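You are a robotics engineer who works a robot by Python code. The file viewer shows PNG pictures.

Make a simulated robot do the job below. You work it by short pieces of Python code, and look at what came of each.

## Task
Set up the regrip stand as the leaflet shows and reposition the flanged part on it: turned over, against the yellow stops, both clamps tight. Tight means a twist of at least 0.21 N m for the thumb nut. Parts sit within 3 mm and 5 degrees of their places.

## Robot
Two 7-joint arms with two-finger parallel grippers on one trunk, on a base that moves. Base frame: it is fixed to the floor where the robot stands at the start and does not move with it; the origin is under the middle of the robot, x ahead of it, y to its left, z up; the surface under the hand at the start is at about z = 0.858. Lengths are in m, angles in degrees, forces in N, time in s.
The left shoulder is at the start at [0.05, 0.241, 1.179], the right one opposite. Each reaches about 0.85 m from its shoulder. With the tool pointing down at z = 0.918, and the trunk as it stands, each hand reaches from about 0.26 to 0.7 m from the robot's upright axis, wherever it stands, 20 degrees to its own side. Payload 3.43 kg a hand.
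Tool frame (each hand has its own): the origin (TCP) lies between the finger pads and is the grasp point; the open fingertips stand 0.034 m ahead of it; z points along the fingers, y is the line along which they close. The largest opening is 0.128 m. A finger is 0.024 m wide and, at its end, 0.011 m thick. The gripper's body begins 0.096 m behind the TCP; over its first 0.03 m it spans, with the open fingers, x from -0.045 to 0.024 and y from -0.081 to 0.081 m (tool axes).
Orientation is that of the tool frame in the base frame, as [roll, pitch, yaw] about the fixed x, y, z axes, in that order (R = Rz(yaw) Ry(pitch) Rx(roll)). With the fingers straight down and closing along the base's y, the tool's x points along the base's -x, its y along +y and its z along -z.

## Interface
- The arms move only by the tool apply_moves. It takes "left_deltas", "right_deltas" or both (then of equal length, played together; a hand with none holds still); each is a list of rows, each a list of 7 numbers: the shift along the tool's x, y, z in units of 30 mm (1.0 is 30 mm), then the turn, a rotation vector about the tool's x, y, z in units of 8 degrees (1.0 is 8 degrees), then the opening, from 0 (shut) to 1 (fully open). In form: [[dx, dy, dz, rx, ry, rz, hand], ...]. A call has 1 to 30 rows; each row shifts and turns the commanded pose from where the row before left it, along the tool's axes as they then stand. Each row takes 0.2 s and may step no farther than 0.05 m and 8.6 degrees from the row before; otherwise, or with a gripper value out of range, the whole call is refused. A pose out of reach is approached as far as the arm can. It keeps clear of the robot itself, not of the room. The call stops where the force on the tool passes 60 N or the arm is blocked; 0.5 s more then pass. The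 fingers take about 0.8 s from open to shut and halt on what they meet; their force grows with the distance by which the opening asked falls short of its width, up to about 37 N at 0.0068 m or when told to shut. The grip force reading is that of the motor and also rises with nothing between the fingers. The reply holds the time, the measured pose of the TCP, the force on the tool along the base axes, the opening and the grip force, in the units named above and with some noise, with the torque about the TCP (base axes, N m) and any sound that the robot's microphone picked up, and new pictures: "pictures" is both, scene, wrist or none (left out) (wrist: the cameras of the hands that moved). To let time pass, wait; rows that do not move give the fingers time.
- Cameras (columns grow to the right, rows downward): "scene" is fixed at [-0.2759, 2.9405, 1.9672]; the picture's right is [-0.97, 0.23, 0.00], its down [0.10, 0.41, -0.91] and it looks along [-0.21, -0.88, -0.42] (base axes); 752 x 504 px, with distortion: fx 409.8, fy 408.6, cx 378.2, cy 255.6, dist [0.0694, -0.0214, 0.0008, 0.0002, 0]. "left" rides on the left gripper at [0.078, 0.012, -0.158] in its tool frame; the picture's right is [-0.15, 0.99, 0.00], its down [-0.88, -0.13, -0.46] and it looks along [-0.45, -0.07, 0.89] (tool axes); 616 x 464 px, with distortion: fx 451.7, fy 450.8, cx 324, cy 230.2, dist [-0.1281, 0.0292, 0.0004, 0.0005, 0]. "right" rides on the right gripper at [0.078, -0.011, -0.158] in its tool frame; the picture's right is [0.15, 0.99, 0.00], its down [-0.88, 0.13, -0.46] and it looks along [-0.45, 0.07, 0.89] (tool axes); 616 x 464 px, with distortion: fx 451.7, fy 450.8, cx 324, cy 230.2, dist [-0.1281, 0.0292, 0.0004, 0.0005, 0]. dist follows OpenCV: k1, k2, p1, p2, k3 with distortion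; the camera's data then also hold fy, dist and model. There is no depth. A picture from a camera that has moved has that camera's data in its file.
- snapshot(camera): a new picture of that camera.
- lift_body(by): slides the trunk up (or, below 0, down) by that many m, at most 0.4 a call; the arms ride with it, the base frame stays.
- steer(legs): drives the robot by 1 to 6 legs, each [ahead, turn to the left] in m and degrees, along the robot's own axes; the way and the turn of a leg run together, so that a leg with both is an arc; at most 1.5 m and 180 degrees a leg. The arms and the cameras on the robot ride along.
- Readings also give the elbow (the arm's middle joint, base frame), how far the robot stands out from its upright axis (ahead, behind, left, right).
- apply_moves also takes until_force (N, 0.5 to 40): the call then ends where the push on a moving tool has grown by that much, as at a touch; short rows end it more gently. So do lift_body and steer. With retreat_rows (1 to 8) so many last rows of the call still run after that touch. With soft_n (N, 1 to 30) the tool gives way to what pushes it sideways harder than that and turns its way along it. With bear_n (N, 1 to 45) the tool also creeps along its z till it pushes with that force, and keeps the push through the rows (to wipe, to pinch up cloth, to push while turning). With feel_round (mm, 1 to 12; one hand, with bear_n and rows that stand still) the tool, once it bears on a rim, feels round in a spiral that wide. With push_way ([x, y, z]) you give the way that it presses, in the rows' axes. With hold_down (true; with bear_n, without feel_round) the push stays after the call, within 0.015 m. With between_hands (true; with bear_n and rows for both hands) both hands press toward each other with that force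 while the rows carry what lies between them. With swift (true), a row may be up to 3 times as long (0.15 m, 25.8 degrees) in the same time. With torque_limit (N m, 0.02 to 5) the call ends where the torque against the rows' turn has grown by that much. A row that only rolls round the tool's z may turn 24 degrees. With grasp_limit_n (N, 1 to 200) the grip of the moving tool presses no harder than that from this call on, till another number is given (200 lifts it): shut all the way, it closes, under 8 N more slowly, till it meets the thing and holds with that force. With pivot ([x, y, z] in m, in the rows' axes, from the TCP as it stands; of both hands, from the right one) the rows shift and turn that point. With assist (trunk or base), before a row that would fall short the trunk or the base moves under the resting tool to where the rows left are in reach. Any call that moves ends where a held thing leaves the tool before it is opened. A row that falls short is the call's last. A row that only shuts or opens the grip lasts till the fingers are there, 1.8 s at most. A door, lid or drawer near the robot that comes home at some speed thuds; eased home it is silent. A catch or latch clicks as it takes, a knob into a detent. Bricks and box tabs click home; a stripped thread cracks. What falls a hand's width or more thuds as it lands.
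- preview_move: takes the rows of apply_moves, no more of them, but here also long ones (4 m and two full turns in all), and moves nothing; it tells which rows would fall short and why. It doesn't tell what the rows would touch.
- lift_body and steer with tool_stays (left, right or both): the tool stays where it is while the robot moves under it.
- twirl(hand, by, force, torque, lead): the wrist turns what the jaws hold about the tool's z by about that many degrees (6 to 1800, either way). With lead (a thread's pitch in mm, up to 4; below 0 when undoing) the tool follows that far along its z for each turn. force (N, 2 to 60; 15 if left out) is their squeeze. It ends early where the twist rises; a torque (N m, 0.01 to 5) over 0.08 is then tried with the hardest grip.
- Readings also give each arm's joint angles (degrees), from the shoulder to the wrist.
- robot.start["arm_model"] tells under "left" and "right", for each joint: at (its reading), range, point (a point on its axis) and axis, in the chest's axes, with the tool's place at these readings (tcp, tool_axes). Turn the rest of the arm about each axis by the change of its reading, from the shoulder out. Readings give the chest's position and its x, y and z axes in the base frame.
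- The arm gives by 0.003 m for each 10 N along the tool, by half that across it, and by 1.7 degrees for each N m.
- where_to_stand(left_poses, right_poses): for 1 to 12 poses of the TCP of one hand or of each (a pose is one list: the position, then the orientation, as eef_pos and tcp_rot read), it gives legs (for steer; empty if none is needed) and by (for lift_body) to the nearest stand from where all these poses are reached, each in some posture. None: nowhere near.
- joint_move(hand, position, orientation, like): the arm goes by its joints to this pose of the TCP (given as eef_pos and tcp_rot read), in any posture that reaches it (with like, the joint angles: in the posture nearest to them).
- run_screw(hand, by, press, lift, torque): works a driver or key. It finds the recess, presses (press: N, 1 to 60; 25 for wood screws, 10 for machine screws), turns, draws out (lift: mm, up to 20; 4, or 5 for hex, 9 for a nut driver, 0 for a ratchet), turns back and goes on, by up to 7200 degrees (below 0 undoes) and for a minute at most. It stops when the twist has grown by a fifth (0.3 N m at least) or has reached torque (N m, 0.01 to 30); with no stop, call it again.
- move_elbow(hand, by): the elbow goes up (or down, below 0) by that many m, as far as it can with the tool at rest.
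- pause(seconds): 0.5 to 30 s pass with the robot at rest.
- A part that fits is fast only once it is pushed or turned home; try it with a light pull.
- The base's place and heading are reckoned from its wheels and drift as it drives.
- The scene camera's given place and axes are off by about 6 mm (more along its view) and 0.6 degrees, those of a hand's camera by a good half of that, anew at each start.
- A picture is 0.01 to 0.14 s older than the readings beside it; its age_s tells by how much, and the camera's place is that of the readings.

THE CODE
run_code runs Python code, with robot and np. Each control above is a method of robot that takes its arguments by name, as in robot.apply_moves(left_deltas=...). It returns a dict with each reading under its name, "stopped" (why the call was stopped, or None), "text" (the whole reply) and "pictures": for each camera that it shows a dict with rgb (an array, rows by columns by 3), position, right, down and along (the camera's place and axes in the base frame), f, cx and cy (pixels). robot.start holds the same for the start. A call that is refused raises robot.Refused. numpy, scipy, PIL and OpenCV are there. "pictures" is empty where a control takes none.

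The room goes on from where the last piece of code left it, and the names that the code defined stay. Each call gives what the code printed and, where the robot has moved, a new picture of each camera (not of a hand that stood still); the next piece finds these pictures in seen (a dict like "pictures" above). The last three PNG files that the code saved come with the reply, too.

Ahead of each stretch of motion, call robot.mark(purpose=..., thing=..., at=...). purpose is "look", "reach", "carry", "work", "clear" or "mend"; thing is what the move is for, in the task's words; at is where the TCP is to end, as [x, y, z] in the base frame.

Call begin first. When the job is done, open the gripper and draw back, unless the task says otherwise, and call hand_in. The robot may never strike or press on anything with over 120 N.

Request:
begin()

```text
The code runs in /workdir/runs/start0.
t: 0.0
left_eef_pos: [0.4389, 0.0485, 1.1359]
left_tcp_rot: [-180.0, 0.0, -179.9]
left_force: [0.3, 0.5, 0.1]
left_ft_torque: [-0.01, -0.04, 0.02]
left_grip_width: 0.128
left_finger_force: 0.1
left_joint angles: [114.0, 18.1, -86.7, 85.9, 112.4, -101.8, 70.9]
left_elbow: [0.3235, 0.3164, 1.3014]
right_eef_pos: [0.3719, -0.2923, 1.1845]
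right_tcp_rot: [-179.9, 0.1, -180.0]
right_force: [-0.2, -0.4, 0.6]
right_ft_torque: [-0.01, -0.02, 0.04]
right_grip_width: 0.1281
right_finger_force: 0.1
right_joint angles: [-16.2, 132.4, 40.3, 104.4, -46.4, 94.4, -142.6]
right_elbow: [0.1246, -0.4608, 1.3864]
trunk travel left (down, up): [-0.35, 0.051]
robot x, y, heading: [-0.0003, -0.0007, 0.1]
stands out: [0.483, 0.28, 0.378, 0.536]
chest position: [-0.001, 0.0008, 1.1782]
chest axes: [[1.0, 0.0, 0.0], [0.0, 1.0, 0.0], [0.0, 0.0, 1.0]]
at 0 s; pictures: scene, right, left
```

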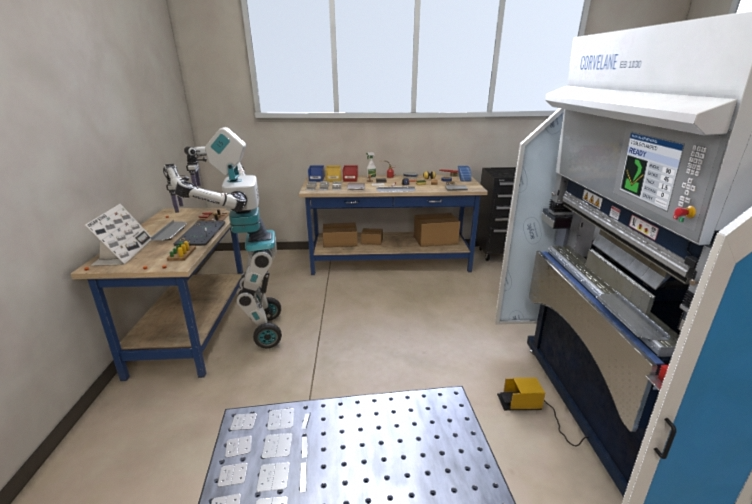

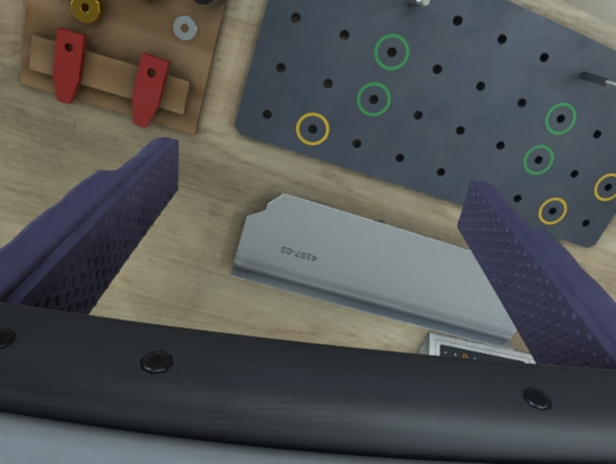

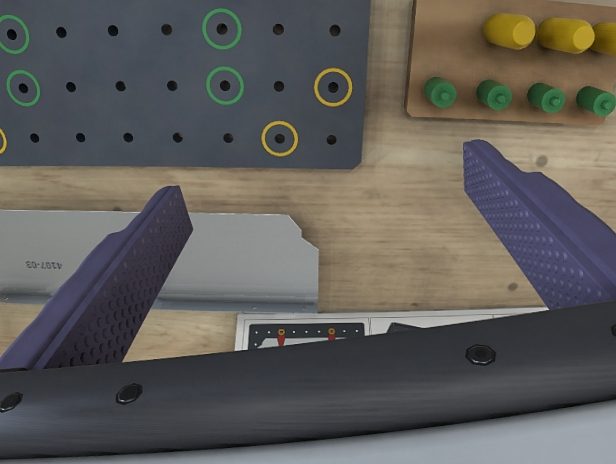

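```python
import cv2, numpy as np
from PIL import Image
print(robot.start.keys())
P=robot.start['pictures']
for k,v in P.items():
    print(k,{a:(b if a!='rgb' else b.shape) for a,b in v.items()})
def save(img,name,box=None,s=1):
    if box: img=img[box[1]:box[3],box[0]:box[2]]
    img=cv2.resize(img,None,fx=s,fy=s,interpolation=cv2.INTER_CUBIC)
    Image.fromarray(img).save(name)
save(P['scene']['rgb'],'a.png',(60,120,300,320),5)
save(P['left']['rgb'],'b.png',None,2)
save(P['right']['rgb'],'c.png',None,2)
print(robot.start['arm_model'])
print(robot.start['text'])
```

```text
dict_keys(['stopped', 'text', 't', 'left_eef_pos', 'left_tcp_rot', 'left_force', 'left_ft_torque', 'left_grip_width', 'left_finger_force', 'left_joint angles', 'left_elbow', 'right_eef_pos', 'right_tcp_rot', 'right_force', 'right_ft_torque', 'right_grip_width', 'right_finger_force', 'right_joint angles', 'right_elbow', 'trunk travel left (down, up)', 'robot x, y, heading', 'stands out', 'chest position', 'chest axes', 'pictures', 'arm_model'])
scene {'position': array([-0.2759,  2.9405,  1.9672]), 'right': array([-0.9734,  0.2291,  0.    ]), 'down': array([ 0.0956,  0.4064, -0.9087]), 'along': array([-0.2082, -0.8845, -0.4175]), 'f': 409.8, 'cx': 378.2, 'cy': 255.6, 'fy': 408.6, 'dist': array([ 0.0694, -0.0214,  0.0008,  0.0002,  0.    ]), 'model': 'radial', 'age_s': 0.121, 'rgb': (504, 752, 3)}
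right {'position': array([ 0.2943, -0.3024,  1.3432]), 'right': array([-0.1454,  0.9893, -0.002 ]), 'down': array([0.8798, 0.1302, 0.4572]), 'along': array([ 0.4526,  0.0648, -0.8893]), 'f': 451.7, 'cx': 324.0, 'cy': 230.2, 'fy': 450.8, 'dist': array([-0.1281,  0.0292,  0.0004,  0.0005,  0.    ]), 'model': 'radial', 'age_s': 0.021, 'rgb': (464, 616, 3)}
left {'position': array([0.3613, 0.0595, 1.2942]), 'right': array([ 0.1437,  0.9896, -0.0013]), 'down': array([ 0.8801, -0.1273,  0.4574]), 'along': array([ 0.4525, -0.0668, -0.8893]), 'f': 451.7, 'cx': 324.0, 'cy': 230.2, 'fy': 450.8, 'dist': array([-0.1281,  0.0292,  0.0004,  0.0005,  0.    ]), 'model': 'radial', 'age_s': 0.039, 'rgb': (464, 616, 3)}
{'left': {'at': [113.97, 18.1, -86.74, 85.88, 112.37, -101.8, 70.9], 'range': [[-66.0, 170.0], [-23.0, 147.0], [-147.0, 147.0], [2.0, 144.0], [-164.0, 164.0], [-115.0, 115.0], [-172.0, 172.0]], 'point': [[0.05, 0.1768, 0.0], [0.05, 0.2412, 0.0], [0.1308, 0.27, 0.0359], [0.3245, 0.3185, 0.1233], [0.3723, 0.2373, 0.1504], [0.438, 0.0487, 0.1923], [0.438, 0.0487, 0.1373]], 'axis': [[0.0, -1.0, 0.0], [-0.4063, 0.0, 0.9138], [-0.8686, -0.3106, -0.3862], [0.4217, -0.054, -0.9051], [-0.322, 0.9243, -0.2052], [-0.9443, -0.329, 0.0], [-0.0002, 0.0007, 1.0]], 'slides': [False, False, False, False, False, False, False], 'tcp': [0.4381, 0.0486, -0.0437], 'tool_axes': [[-1.0, -0.0018, -0.0002], [-0.0018, 1.0, -0.0007], [0.0002, -0.0007, -1.0]]}, 'right': {'at': [-16.22, 132.41, 40.3, 104.39, -46.42, 94.38, -142.57], 'range': [[-66.0, 170.0], [-23.0, 147.0], [-147.0, 147.0], [2.0, 144.0], [-164.0, 164.0], [-115.0, 115.0], [-172.0, 172.0]], 'point': [[0.05, -0.1767, 0.0], [0.05, -0.2411, 0.0], [0.0675, -0.3098, 0.0602], [0.1257, -0.4613, 0.2057], [0.2097, -0.4152, 0.2268], [0.3712, -0.2916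, 0.2425], [0.3713, -0.2917, 0.1875]], 'axis': [[0.0, -1.0, 0.0], [-0.9602, 0.0, 0.2793], [0.1884, -0.7383, 0.6476], [-0.4638, 0.5144, 0.7213], [0.7917, 0.606, 0.0769], [-0.6077, 0.7941, -0.0014], [0.0012, -0.0008, -1.0]], 'slides': [False, False, False, False, False, False, False], 'tcp': [0.3715, -0.2918, 0.0065], 'tool_axes': [[-1.0, 0.0001, -0.0012], [0.0001, 1.0, -0.0008], [0.0012, -0.0008, -1.0]]}}
t: 0.0
left_eef_pos: [0.4389, 0.0485, 1.1359]
left_tcp_rot: [-180.0, 0.0, -179.9]
left_force: [0.3, 0.5, 0.1]
left_ft_torque: [-0.01, -0.04, 0.02]
left_grip_width: 0.128
left_finger_force: 0.1
left_joint angles: [114.0, 18.1, -86.7, 85.9, 112.4, -101.8, 70.9]
left_elbow: [0.3235, 0.3164, 1.3014]
right_eef_pos: [0.3719, -0.2923, 1.1845]
right_tcp_rot: [-179.9, 0.1, -180.0]
right_force: [-0.2, -0.4, 0.6]
right_ft_torque: [-0.01, -0.02, 0.04]
right_grip_width: 0.1281
right_finger_force: 0.1
right_joint angles: [-16.2, 132.4, 40.3, 104.4, -46.4, 94.4, -142.6]
right_elbow: [0.1246, -0.4608, 1.3864]
trunk travel left (down, up): [-0.35, 0.051]
robot x, y, heading: [-0.0003, -0.0007, 0.1]
stands out: [0.483, 0.28, 0.378, 0.536]
chest position: [-0.001, 0.0008, 1.1782]
chest axes: [[1.0, 0.0, 0.0], [0.0, 1.0, 0.0], [0.0, 0.0, 1.0]]
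at 0 s; pictures: a.png, b.png, c.png
```

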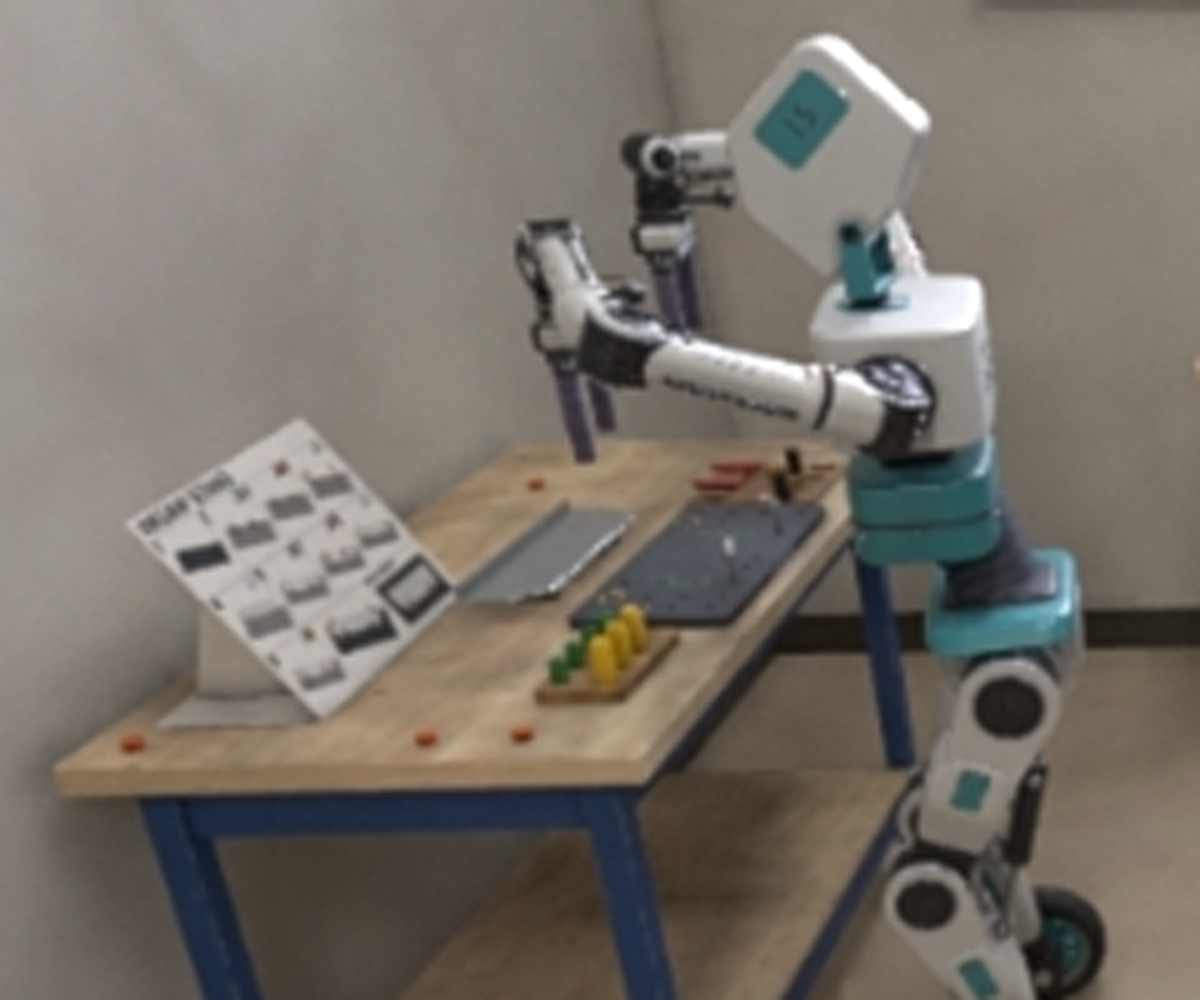

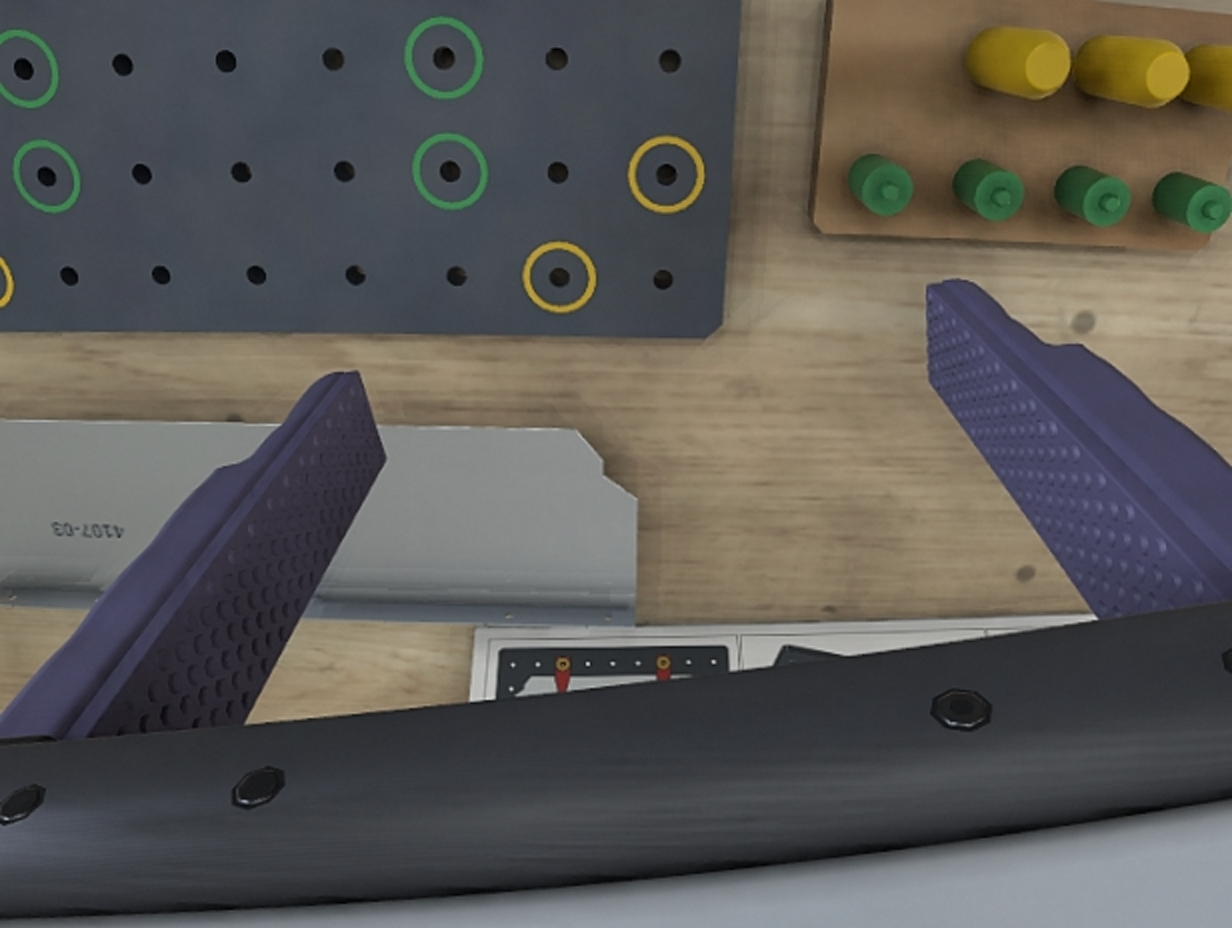

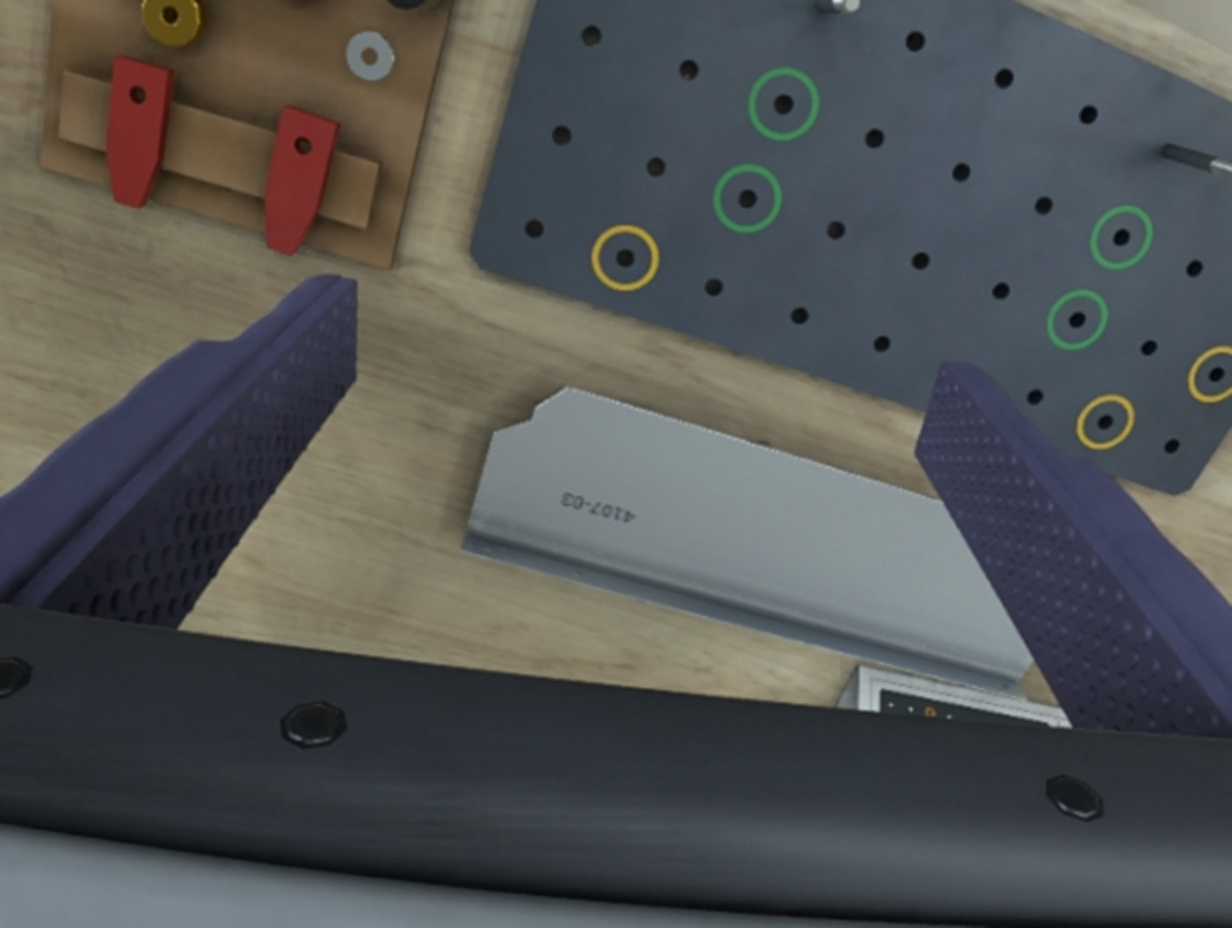

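```python
from scipy.spatial.transform import Rotation as Rot, Slerp
def ray(c,u,v):
    K=np.array([[c['f'],0,c['cx']],[0,c['fy'],c['cy']],[0,0,1.]])
    p=cv2.undistortPointsIter(np.array([[[u,v]]],float),K,np.array(c['dist'],float),None,None,(3,50,1e-9))[0,0]
    d=p[0]*np.array(c['right'])+p[1]*np.array(c['down'])+np.array(c['along'])
    return np.array(c['position']),d/np.linalg.norm(d)
def bp(c,u,v,z):
    o,d=ray(c,u,v); return o+d*(z-o[2])/d[2]
def proj(c,X):
    X=np.atleast_2d(X)-c['position']
    Y=np.stack([X@c['right'],X@c['down'],X@c['along']],1)
    K=np.array([[c['f'],0,c['cx']],[0,c['fy'],c['cy']],[0,0,1.]])
    return cv2.projectPoints(Y.astype(float),np.zeros(3),np.zeros(3),K,np.array(c['dist'],float))[0][:,0]
def tri(obs):
    A=np.zeros((3,3));b=np.zeros(3)
    for c,u,v in obs:
        o,d=ray(c,u,v);M=np.eye(3)-np.outer(d,d);A+=M;b+=M@o
    X=np.linalg.solve(A,b)
    return X,[np.round(proj(c,X)[0]-[u,v],1) for c,u,v in obs]
np.set_printoptions(precision=4,suppress=True,linewidth=150)
S,L0,R0=P['scene'],P['left'],P['right']
print('leaf bottom',bp(S,151.6,238.4,.858),bp(S,124,263.6,.858))
for z in (1.0,1.05,1.1): print(z,bp(S,85.6,224.8,z),bp(S,120.6,203.6,z))
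print('leaf corner L',bp(L0,237,313,.86),bp(R0,430,333,.86))
for n,(a,b) in dict(g1=((12,34.5),(392,52)),g2=((23,88),(374,99.5)),g3=((222,29),(561,118.5)),g4=((225,86),(538.5,160)),y2=((280,138.5),(552.5,211)),y3=((333,87),(608,187))).items():
    print(n,tri([(L0,*a),(R0,*b)]))
print('part',bp(R0,233,272,.86),bp(R0,246,216,.86),bp(R0,284,194,.86),bp(L0,288,215,.86),bp(L0,318,249,.86),bp(L0,317,300,.86))
print('green',[bp(L0,u,v,.90) for u,v in [(444,95),(498,98),(552,101),(606,104)]])
print('yellow',[bp(L0,u,v,.92) for u,v in [(523,32),(583,36)]])
print('red',bp(R0,69,47,.88),bp(R0,151,72,.88),'washer',bp(R0,185,28,.87),'nut',bp(R0,85,8,.88))
print('table', [bp(S,60+u/5,120+v/5,.858) for u,v in [(57,765),(645,762),(520,442),(880,440)]])
```

```text
leaf bottom [ 0.6483 -0.0559  0.858 ] [0.7046 0.3481 0.858 ]
1.0 [ 0.9952 -0.0215  1.    ] [ 0.9251 -0.4799  1.    ]
1.05 [0.9295 0.1316 1.05  ] [ 0.863 -0.303  1.05 ]
1.1 [0.8638 0.2847 1.1   ] [ 0.8009 -0.1262  1.1   ]
leaf corner L [ 0.6786 -0.0932  0.86  ] [ 0.6772 -0.099   0.86  ]
g1 (array([ 0.33  , -0.2302,  0.8684]), [array([-0.6, -3.3]), array([-1. ,  2.9])])
g2 (array([ 0.3795, -0.239 ,  0.8683]), [array([-0.3, -2.7]), array([-0.7,  2.4])])
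g3 (array([ 0.3644, -0.0328,  0.8682]), [array([-0. , -2.1]), array([-0.8,  1.6])])
g4 (array([ 0.4143, -0.0415,  0.8676]), [array([-0. , -1.8]), array([-0.6,  1.4])])
y2 (array([ 0.4726, -0.0003,  0.866 ]), [array([ 0. , -1.2]), array([-0.3,  0.9])])
y3 (array([0.4313, 0.0572, 0.8665]), [array([ 0.1, -1.1]), array([-0.3,  0.8])])
part [ 0.6164 -0.373   0.86  ] [ 0.535  -0.3617  0.86  ] [ 0.5003 -0.3199  0.86  ] [ 0.5587 -0.0084  0.86  ] [0.6044 0.017  0.86  ] [0.6728 0.0054 0.86  ]
green [array([0.4462, 0.1516, 0.9   ]), array([0.4546, 0.1993, 0.9   ]), array([0.4629, 0.2487, 0.9   ]), array([0.471 , 0.3005, 0.9   ])]
yellow [array([0.3993, 0.2126, 0.92  ]), array([0.4071, 0.2629, 0.92  ])]
red [ 0.3619 -0.553   0.88  ] [ 0.3778 -0.4673  0.88  ] washer [ 0.3323 -0.4367  0.87  ] nut [ 0.3229 -0.5343  0.88  ]
table [array([0.9511, 0.4172, 0.858 ]), array([0.3081, 0.5657, 0.858 ]), array([ 0.717, -0.762,  0.858]), array([ 0.1349, -0.6464,  0.858 ])]
at 0 s; pictures: none, as the robot has not moved
```

```python
st=dict(robot.start)
def upd(r):
    for k,v in r.items():
        if k!='pictures': st[k]=v
    return r
def RE(e): return Rot.from_euler('xyz',e,degrees=True).as_matrix()
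def pose(h): return np.array(st[h+'_eef_pos'],float),RE(st[h+'_tcp_rot'])
def Rz(a): return Rot.from_euler('z',a,degrees=True).as_matrix()
def Ry(a): return Rot.from_euler('y',a,degrees=True).as_matrix()
def Rx(a): return Rot.from_euler('x',a,degrees=True).as_matrix()
D0=np.diag([-1.,1,-1])
def DOWN(yaw=0,pitch=0,roll=0):  # pitch>0 tips the fingers away from the robot
    return Rz(yaw)@Ry(-pitch)@Rx(roll)@D0
G={'left':1.0,'right':1.0}
def plan(h,wps,v=0.04,w=7.5,blend=0.03,n=None,start=None,ease=True):
    """wps: list of (pos,R,grip); returns poses sampled on a path with rounded corners"""
    p0,Q0=start if start is not None else pose(h)
    pts=[(p0,Q0,G[h])]
    for p,Q,g in wps:
        pts.append((pts[-1][0] if p is None else np.array(p,float),pts[-1][1] if Q is None else Q,pts[-1][2] if g is None else g))
    cost=[max(np.linalg.norm(b[0]-a[0])/v,np.degrees(Rot.from_matrix(a[1].T@b[1]).magnitude())/w,1e-3) for a,b in zip(pts,pts[1:])]
    T=np.r_[0,np.cumsum(cost)]
    sl=Slerp(T,Rot.from_matrix([q[1] for q in pts])); PP=np.array([q[0] for q in pts])
    lin=lambda t:np.array([np.interp(t,T,PP[:,i]) for i in range(3)])
    def pos(t):
        for i in range(1,len(pts)-1):
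            la=np.linalg.norm(PP[i]-PP[i-1]);lb=np.linalg.norm(PP[i+1]-PP[i])
            r=min(blend,la*.45,lb*.45)
            if r<1e-4: continue
            ta=T[i]-cost[i-1]*r/la;tb=T[i]+cost[i]*r/lb
            if ta<t<tb:
                s=(t-ta)/(tb-ta);return (1-s)**2*lin(ta)+2*s*(1-s)*PP[i]+s*s*lin(tb)
        return lin(t)
    N=n or int(np.ceil(T[-1]+(1.2 if ease else 0)))
    wt=np.ones(N)
    if ease and N>=3: wt[0]=.55;wt[-1]=.35
    if ease and N>=5: wt[-2]=.8
    ts=np.minimum(np.cumsum(wt)/wt.sum()*T[-1],T[-1])
    return [(p0,Q0,G[h])]+[(pos(t),sl(t).as_matrix(),float(np.interp(t,T,[q[2] for q in pts]))) for t in ts]
def torows(ps):
    return [list(map(float,np.r_[a[1].T@(b[0]-a[0])/.03,np.degrees(Rot.from_matrix(a[1].T@b[1]).as_rotvec())/8,np.clip(b[2],0,1)])) for a,b in zip(ps,ps[1:])]
def show(r,hs=('left','right')):
    print('t',r['t'],'stopped:',r['stopped'])
    for h in hs:
        print(' ',h,r[h+'_eef_pos'],r[h+'_tcp_rot'],'F',r[h+'_force'],'T',r[h+'_ft_torque'],'w',r[h+'_grip_width'],'gf',r[h+'_finger_force'],'q',r[h+'_joint angles'])
    known=('t:','left_','right_','trunk','robot x','stands','chest')
    for l in r['text'].split('\n'):
        if not l.startswith(known): print('  >',l)
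def go(h,wps,v=0.04,w=7.5,blend=0.03,n=None,hold=0,ease=True,**kw):
    ps=plan(h,wps,v,w,blend,n,ease=ease);rows=torows(ps)
    rows+=[[0,0,0,0,0,0,rows[-1][6]]]*hold
    r=upd(robot.apply_moves(**{h+'_deltas':rows},**kw));G[h]=rows[-1][6];show(r,(h,));return r
def prev(h,wps,**kw):
    r=robot.preview_move(**{h+'_deltas':torows(plan(h,wps,**kw))});print(r['text'])
CAM={'left':(np.array([0.078,0.012,-0.158])),'right':np.array([0.078,-0.011,-0.158])}
def camat(h,p,Q):
    c=dict(P[h]);p0=np.array(robot.start[h+'_eef_pos']);Q0=RE(robot.start[h+'_tcp_rot']);M=Q@Q0.T
    c['position']=p+M@(P[h]['position']-p0)
    for k in('right','down','along'):c[k]=M@P[h][k]
    return c
leaf=np.array([[.678,-.095,.86],[.75,.319,.86],[.895,.29,1.115],[.823,-.12,1.115]])
Q=Rz(-10)@Ry(-34)@Rz(8.4)@D0
p=np.array([.445,.155,1.265])-Q@CAM['left']
print(p,proj(camat('left',p,Q),leaf))
prev('left',[(p,Q,1)])
r=robot.snapshot(camera='left');print(r.keys(),r['text'])
```

```text
[0.5964 0.1278 1.1781] [[123.6399  10.5077]
 [536.12    10.3256]
 [535.2491 299.9986]
 [120.9392 299.676 ]]
every row is in reach
dict_keys(['stopped', 'text', 'taken', 'pictures']) taken
at 0 s; pictures: scene
```

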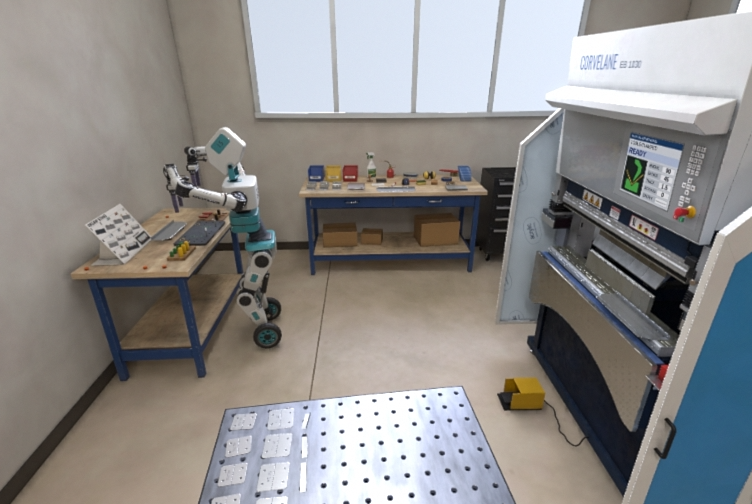

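```python
robot.mark(purpose='look',thing='leaflet',at=p.tolist())
r=go('left',[(p,Q,1)],pictures='wrist')
V1=r['pictures']['left']
save(V1['rgb'][::-1,::-1].copy(),'a.png',None,2.5)
```

```text
t 1.7 stopped: None
  left [0.5958, 0.1269, 1.1775] [-174.4, 33.5, 179.9] F [-0.2, -0.9, 0.0] T [0.0, -0.03, 0.01] w 0.128 gf 0.0 q [113.4, 31.4, -87.6, 87.1, 85.0, -82.1, 55.4]
  > left joints allow a turn about the tool's z of: [220.0, -110.0]
at 2 s; pictures: scene, left, a.png
```

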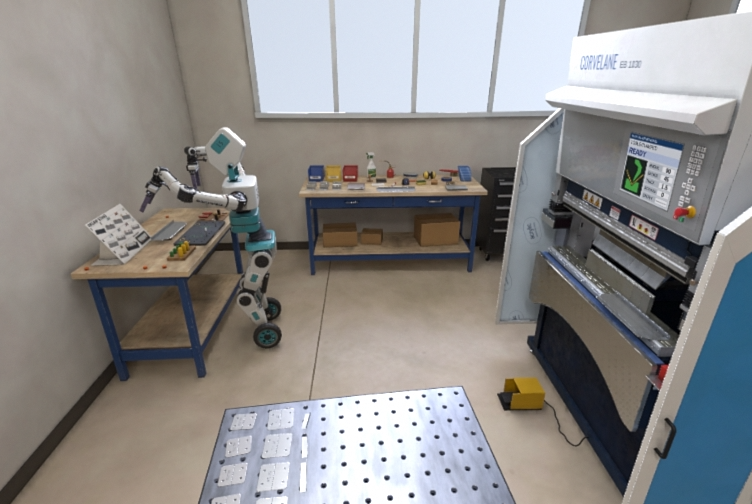

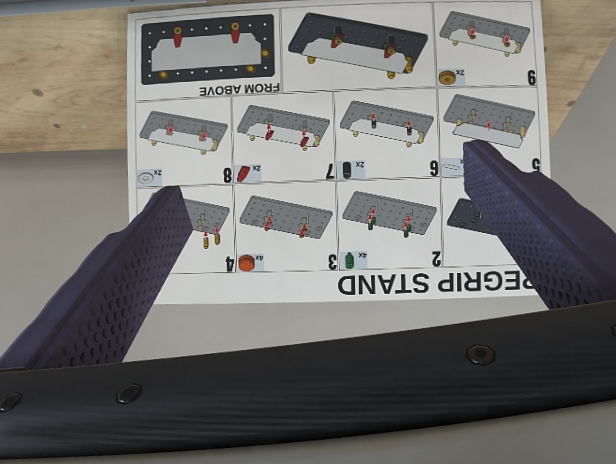

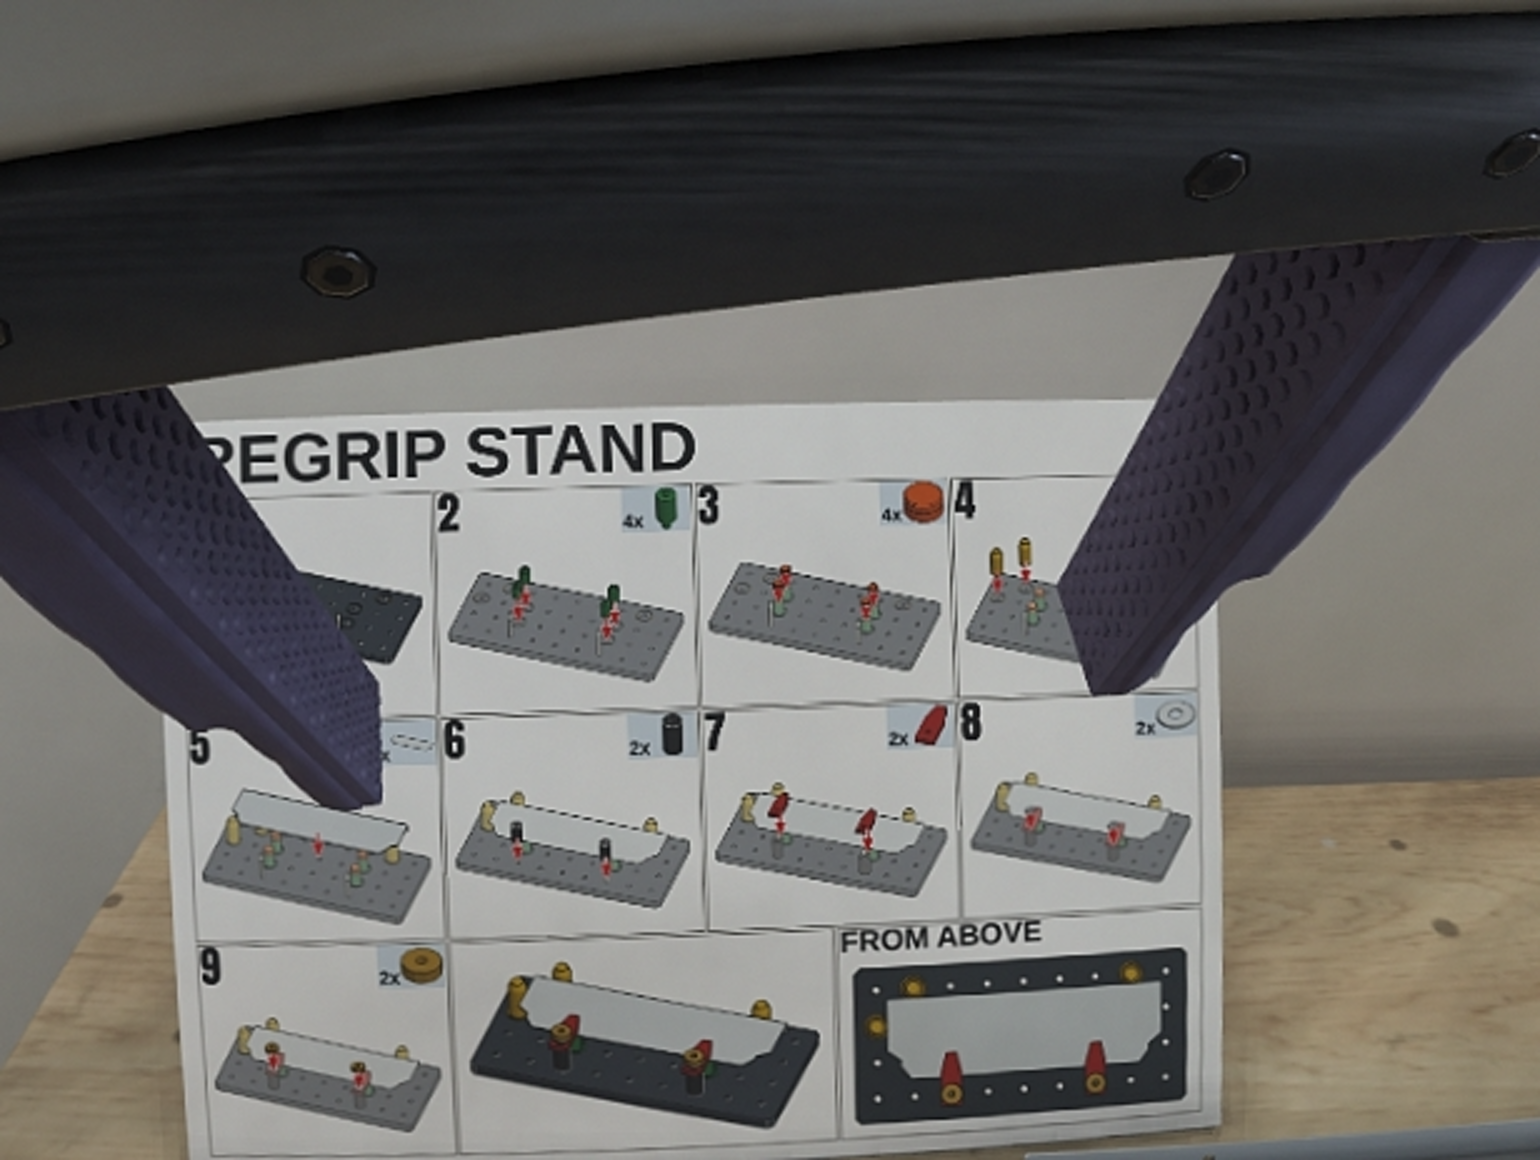

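```python
def avg(cam,n=8):
    ims=[];pos=[]
    for i in range(n):
        c=robot.snapshot(camera=cam)['pictures'][cam];ims.append(c['rgb'].astype(np.float32));pos.append(np.r_[c['position'],c['right'],c['down'],c['along']])
    c=dict(c);c['rgb']=np.clip(np.mean(ims,0)+.5,0,255).astype(np.uint8);m=np.mean(pos,0)
    c['position'],c['right'],c['down'],c['along']=m[:3],m[3:6],m[6:9],m[9:]
    c['sd']=np.std(pos,0)
    return c
V1=avg('left');print(V1['sd'])
im=V1['rgb'][::-1,::-1].copy()
save(im,'a.png',(170,185,450,290),5.5)
save(im,'b.png',(70,275,385,380),5)
save(im,'c.png',(175,365,490,460),5)
```

```text
[0. 0. 0. 0. 0. 0. 0. 0. 0. 0. 0. 0.]
at 2 s; pictures: a.png, b.png, c.png
```

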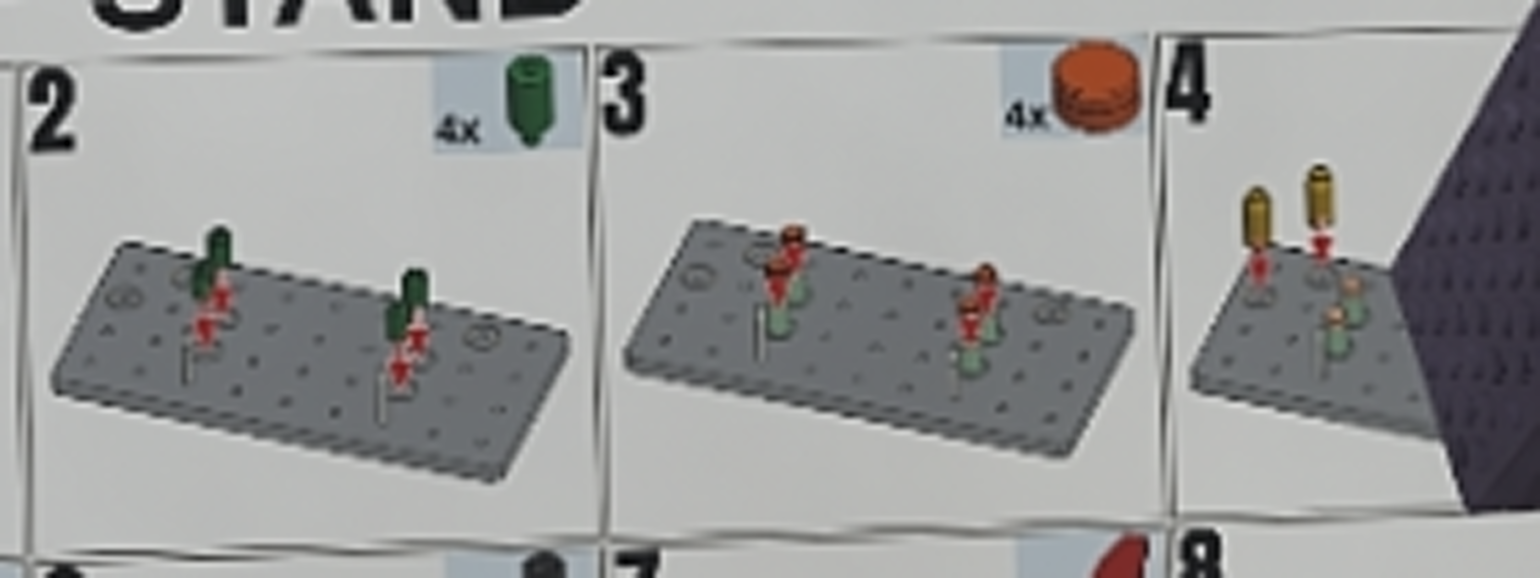

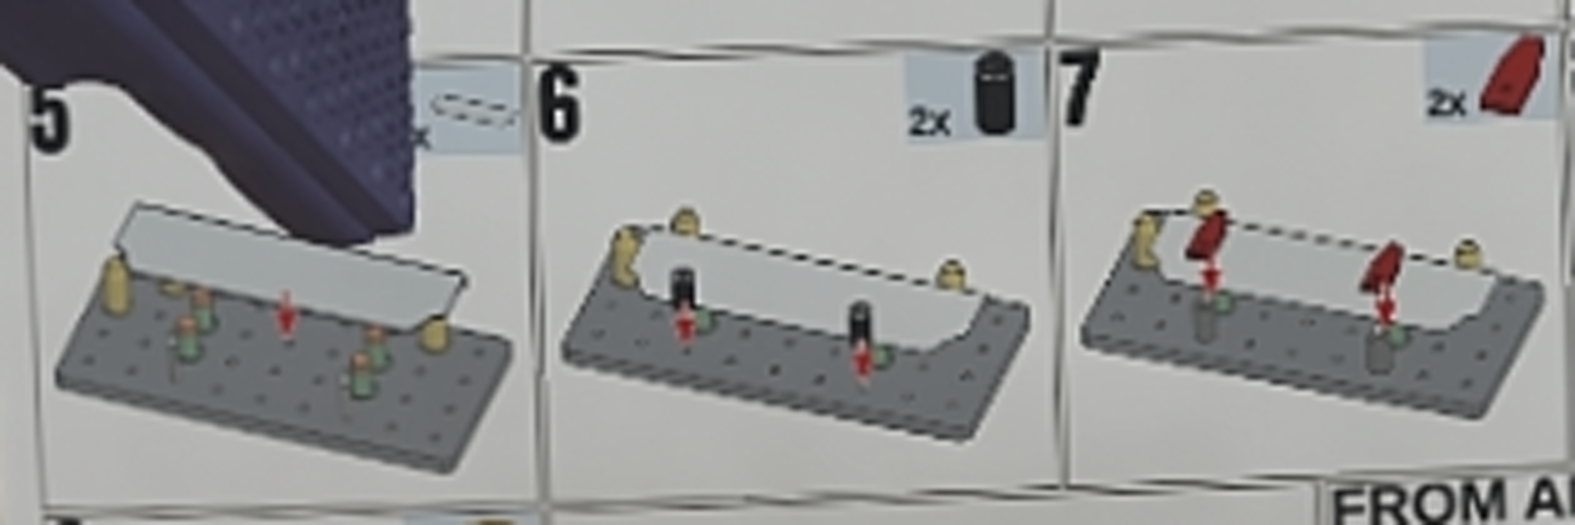

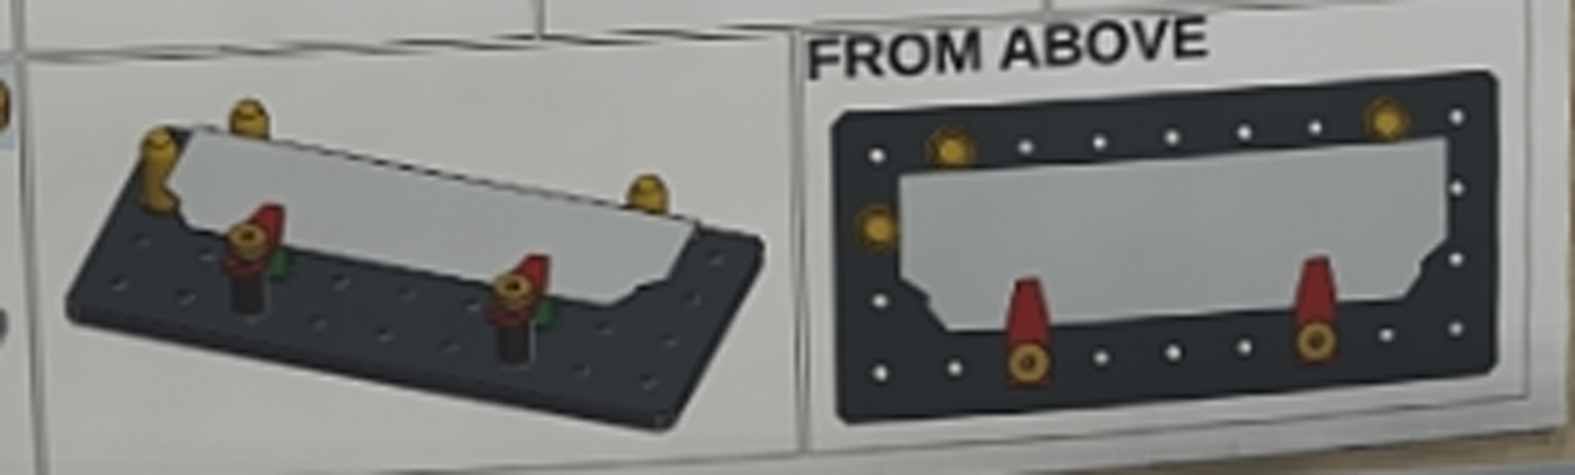

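```python
Sa=avg('scene',12);R1=avg('right',6)
save(Sa['rgb'],'a.png',(70,195,240,290),9)
save(L0['rgb'],'b.png',(396,0,616,130),6)
save(R1['rgb'],'c.png',(0,0,240,140),6)
```

```text
at 2 s; pictures: a.png, b.png, c.png
```

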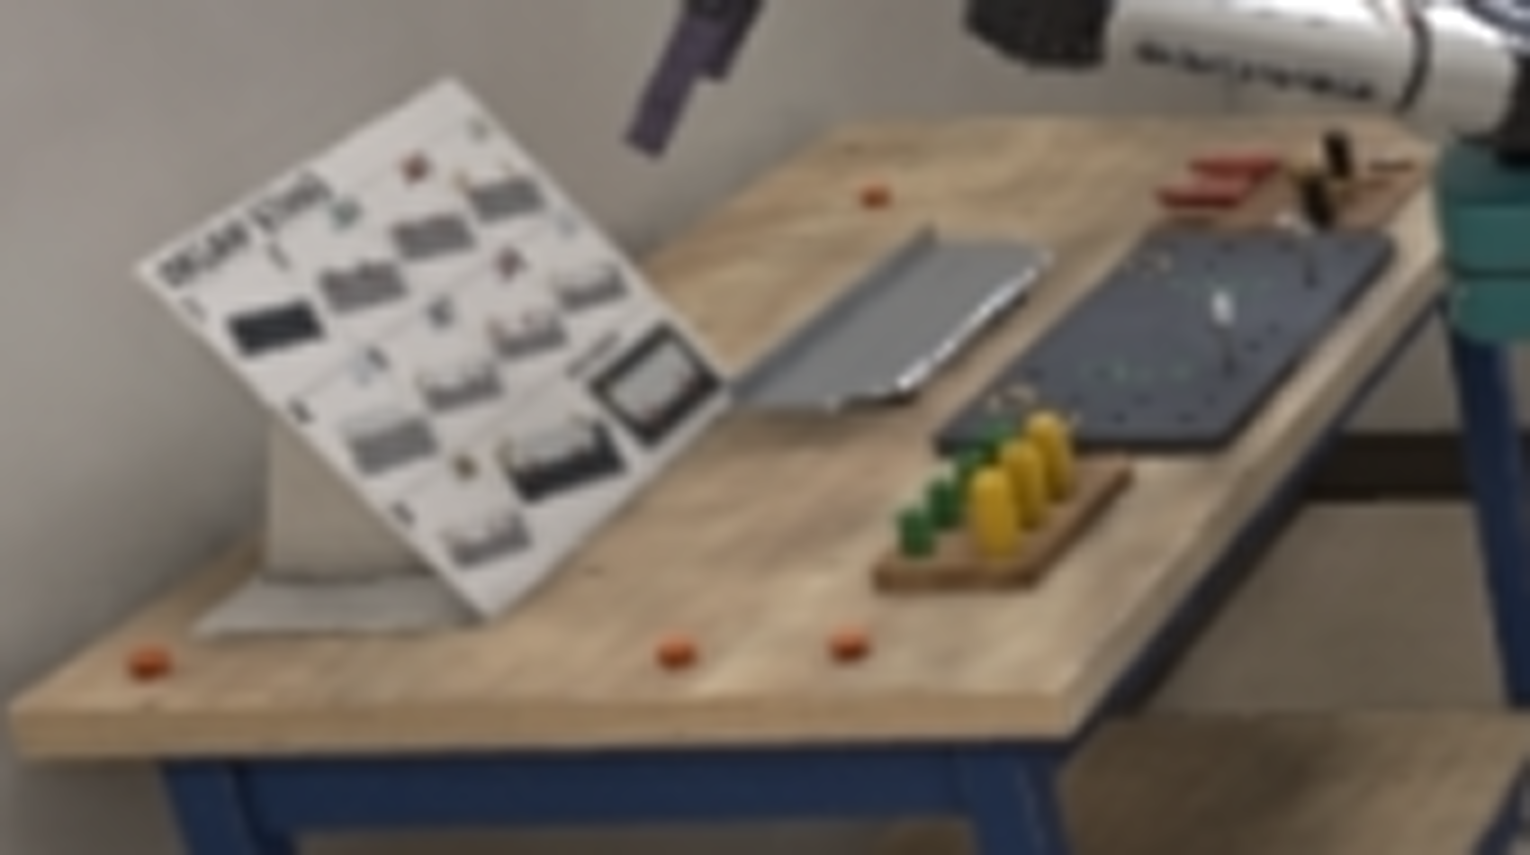

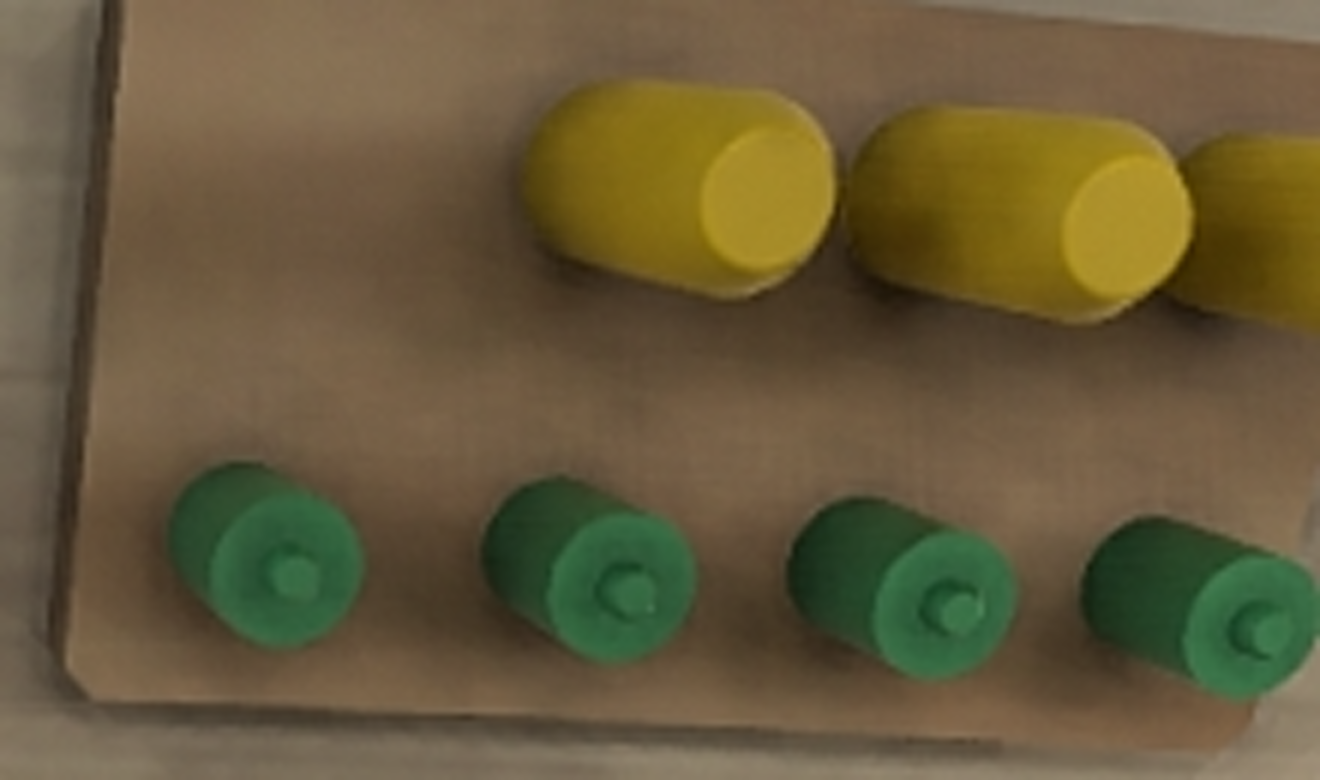

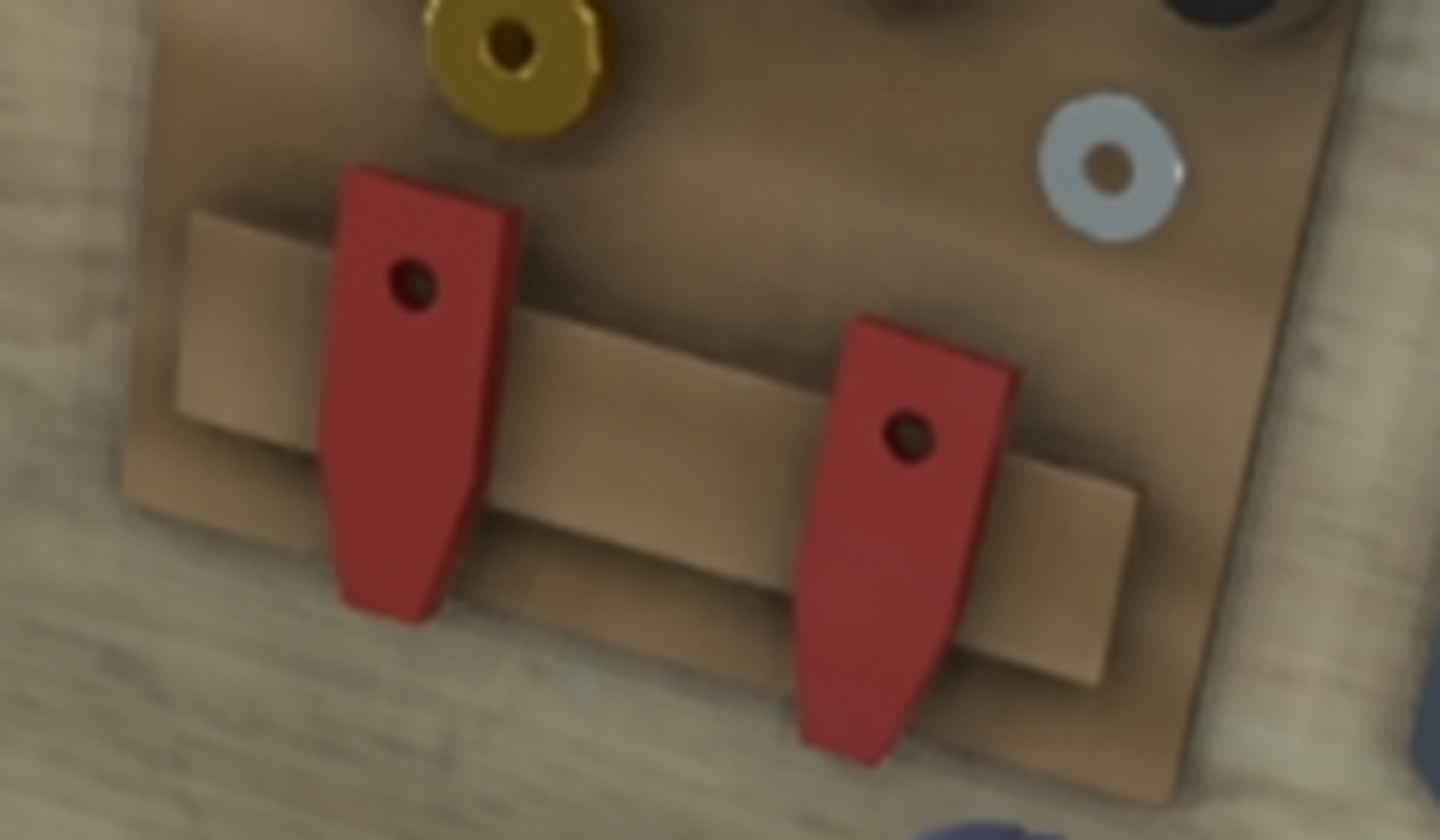

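```python
from scipy.optimize import least_squares
# nominal camera mount in the tool frame
def mount(h):
    sg=1 if h=='left' else -1
    return None
for h,c,r_ in (('left',L0,robot.start),('right',R0,robot.start),('left',V1,st),('right',R1,st)):
    Q=RE(r_[h+'_tcp_rot']);p=np.array(r_[h+'_eef_pos'])
    print(h,Q.T@(c['position']-p),Q.T@c['right'],Q.T@c['down'],Q.T@c['along'])
print(R0['position'],R1['position'],R0['along'],R1['along'],st['right_eef_pos'],st['chest position'])
def overlay(c,pts,name,box=None,s=2,col=(255,0,0),pr=None):
    img=c['rgb'];b=box or (0,0,img.shape[1],img.shape[0])
    img=cv2.resize(img[b[1]:b[3],b[0]:b[2]],None,fx=s,fy=s,interpolation=cv2.INTER_CUBIC)
    if pts is not None and len(pts):
        for u,v in (pr or proj)(c,np.array(pts)):
            if abs(u)<3000 and abs(v)<3000: cv2.circle(img,(int(round((u-b[0]+.5)*s-.5)),int(round((v-b[1]+.5)*s-.5))),2,col,-1)
    Image.fromarray(img).save(name)
for h,c,nm in (('left',L0,'a.png'),('right',R0,'b.png')):
    Q=RE(robot.start[h+'_tcp_rot']);p=np.array(robot.start[h+'_eef_pos'])
    pts=[p+Q@np.array([x,y,z]) for x in(-.012,.012) for y in(-.064,.064) for z in(.034,0,-.03)]
    overlay(c,pts,nm,(100,100,560,330),3.4)
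print('part corners')
for a,b in [((288,215),None)]: pass
print(tri([(L0,43,265),(R0,299,254)]))
print(tri([(L0,317,312),(R0,509,346)]))
```

```text
left [ 0.0776  0.0111 -0.1583] [-0.1454  0.9893  0.0013] [-0.8799 -0.1288 -0.4574] [-0.4524 -0.0676  0.8893]
right [ 0.0773 -0.0104 -0.1588] [0.1454 0.9893 0.    ] [-0.8806  0.1294 -0.4559] [-0.451   0.0664  0.89  ]
left [ 0.0766  0.0111 -0.1592] [-0.1466  0.9893  0.0003] [-0.8818 -0.1304 -0.4532] [-0.4483 -0.0667  0.8914]
right [ 0.0773 -0.0104 -0.1588] [ 0.1454  0.9893 -0.0002] [-0.8805  0.1293 -0.4561] [-0.4512  0.0665  0.8899]
[ 0.2943 -0.3024  1.3432] [ 0.2943 -0.3025  1.3432] [ 0.4526  0.0648 -0.8893] [ 0.4528  0.0649 -0.8892] [0.3719, -0.2924, 1.1845] [-0.001, 0.0007, 1.1781]
part corners
(array([ 0.5686, -0.2935,  0.8791]), [array([ 0. , -1.7]), array([-0.3,  1.6])])
(array([0.6689, 0.0062, 0.8847]), [array([-0.1, -1.9]), array([-0.2,  1.6])])
at 2 s; pictures: a.png, b.png
```

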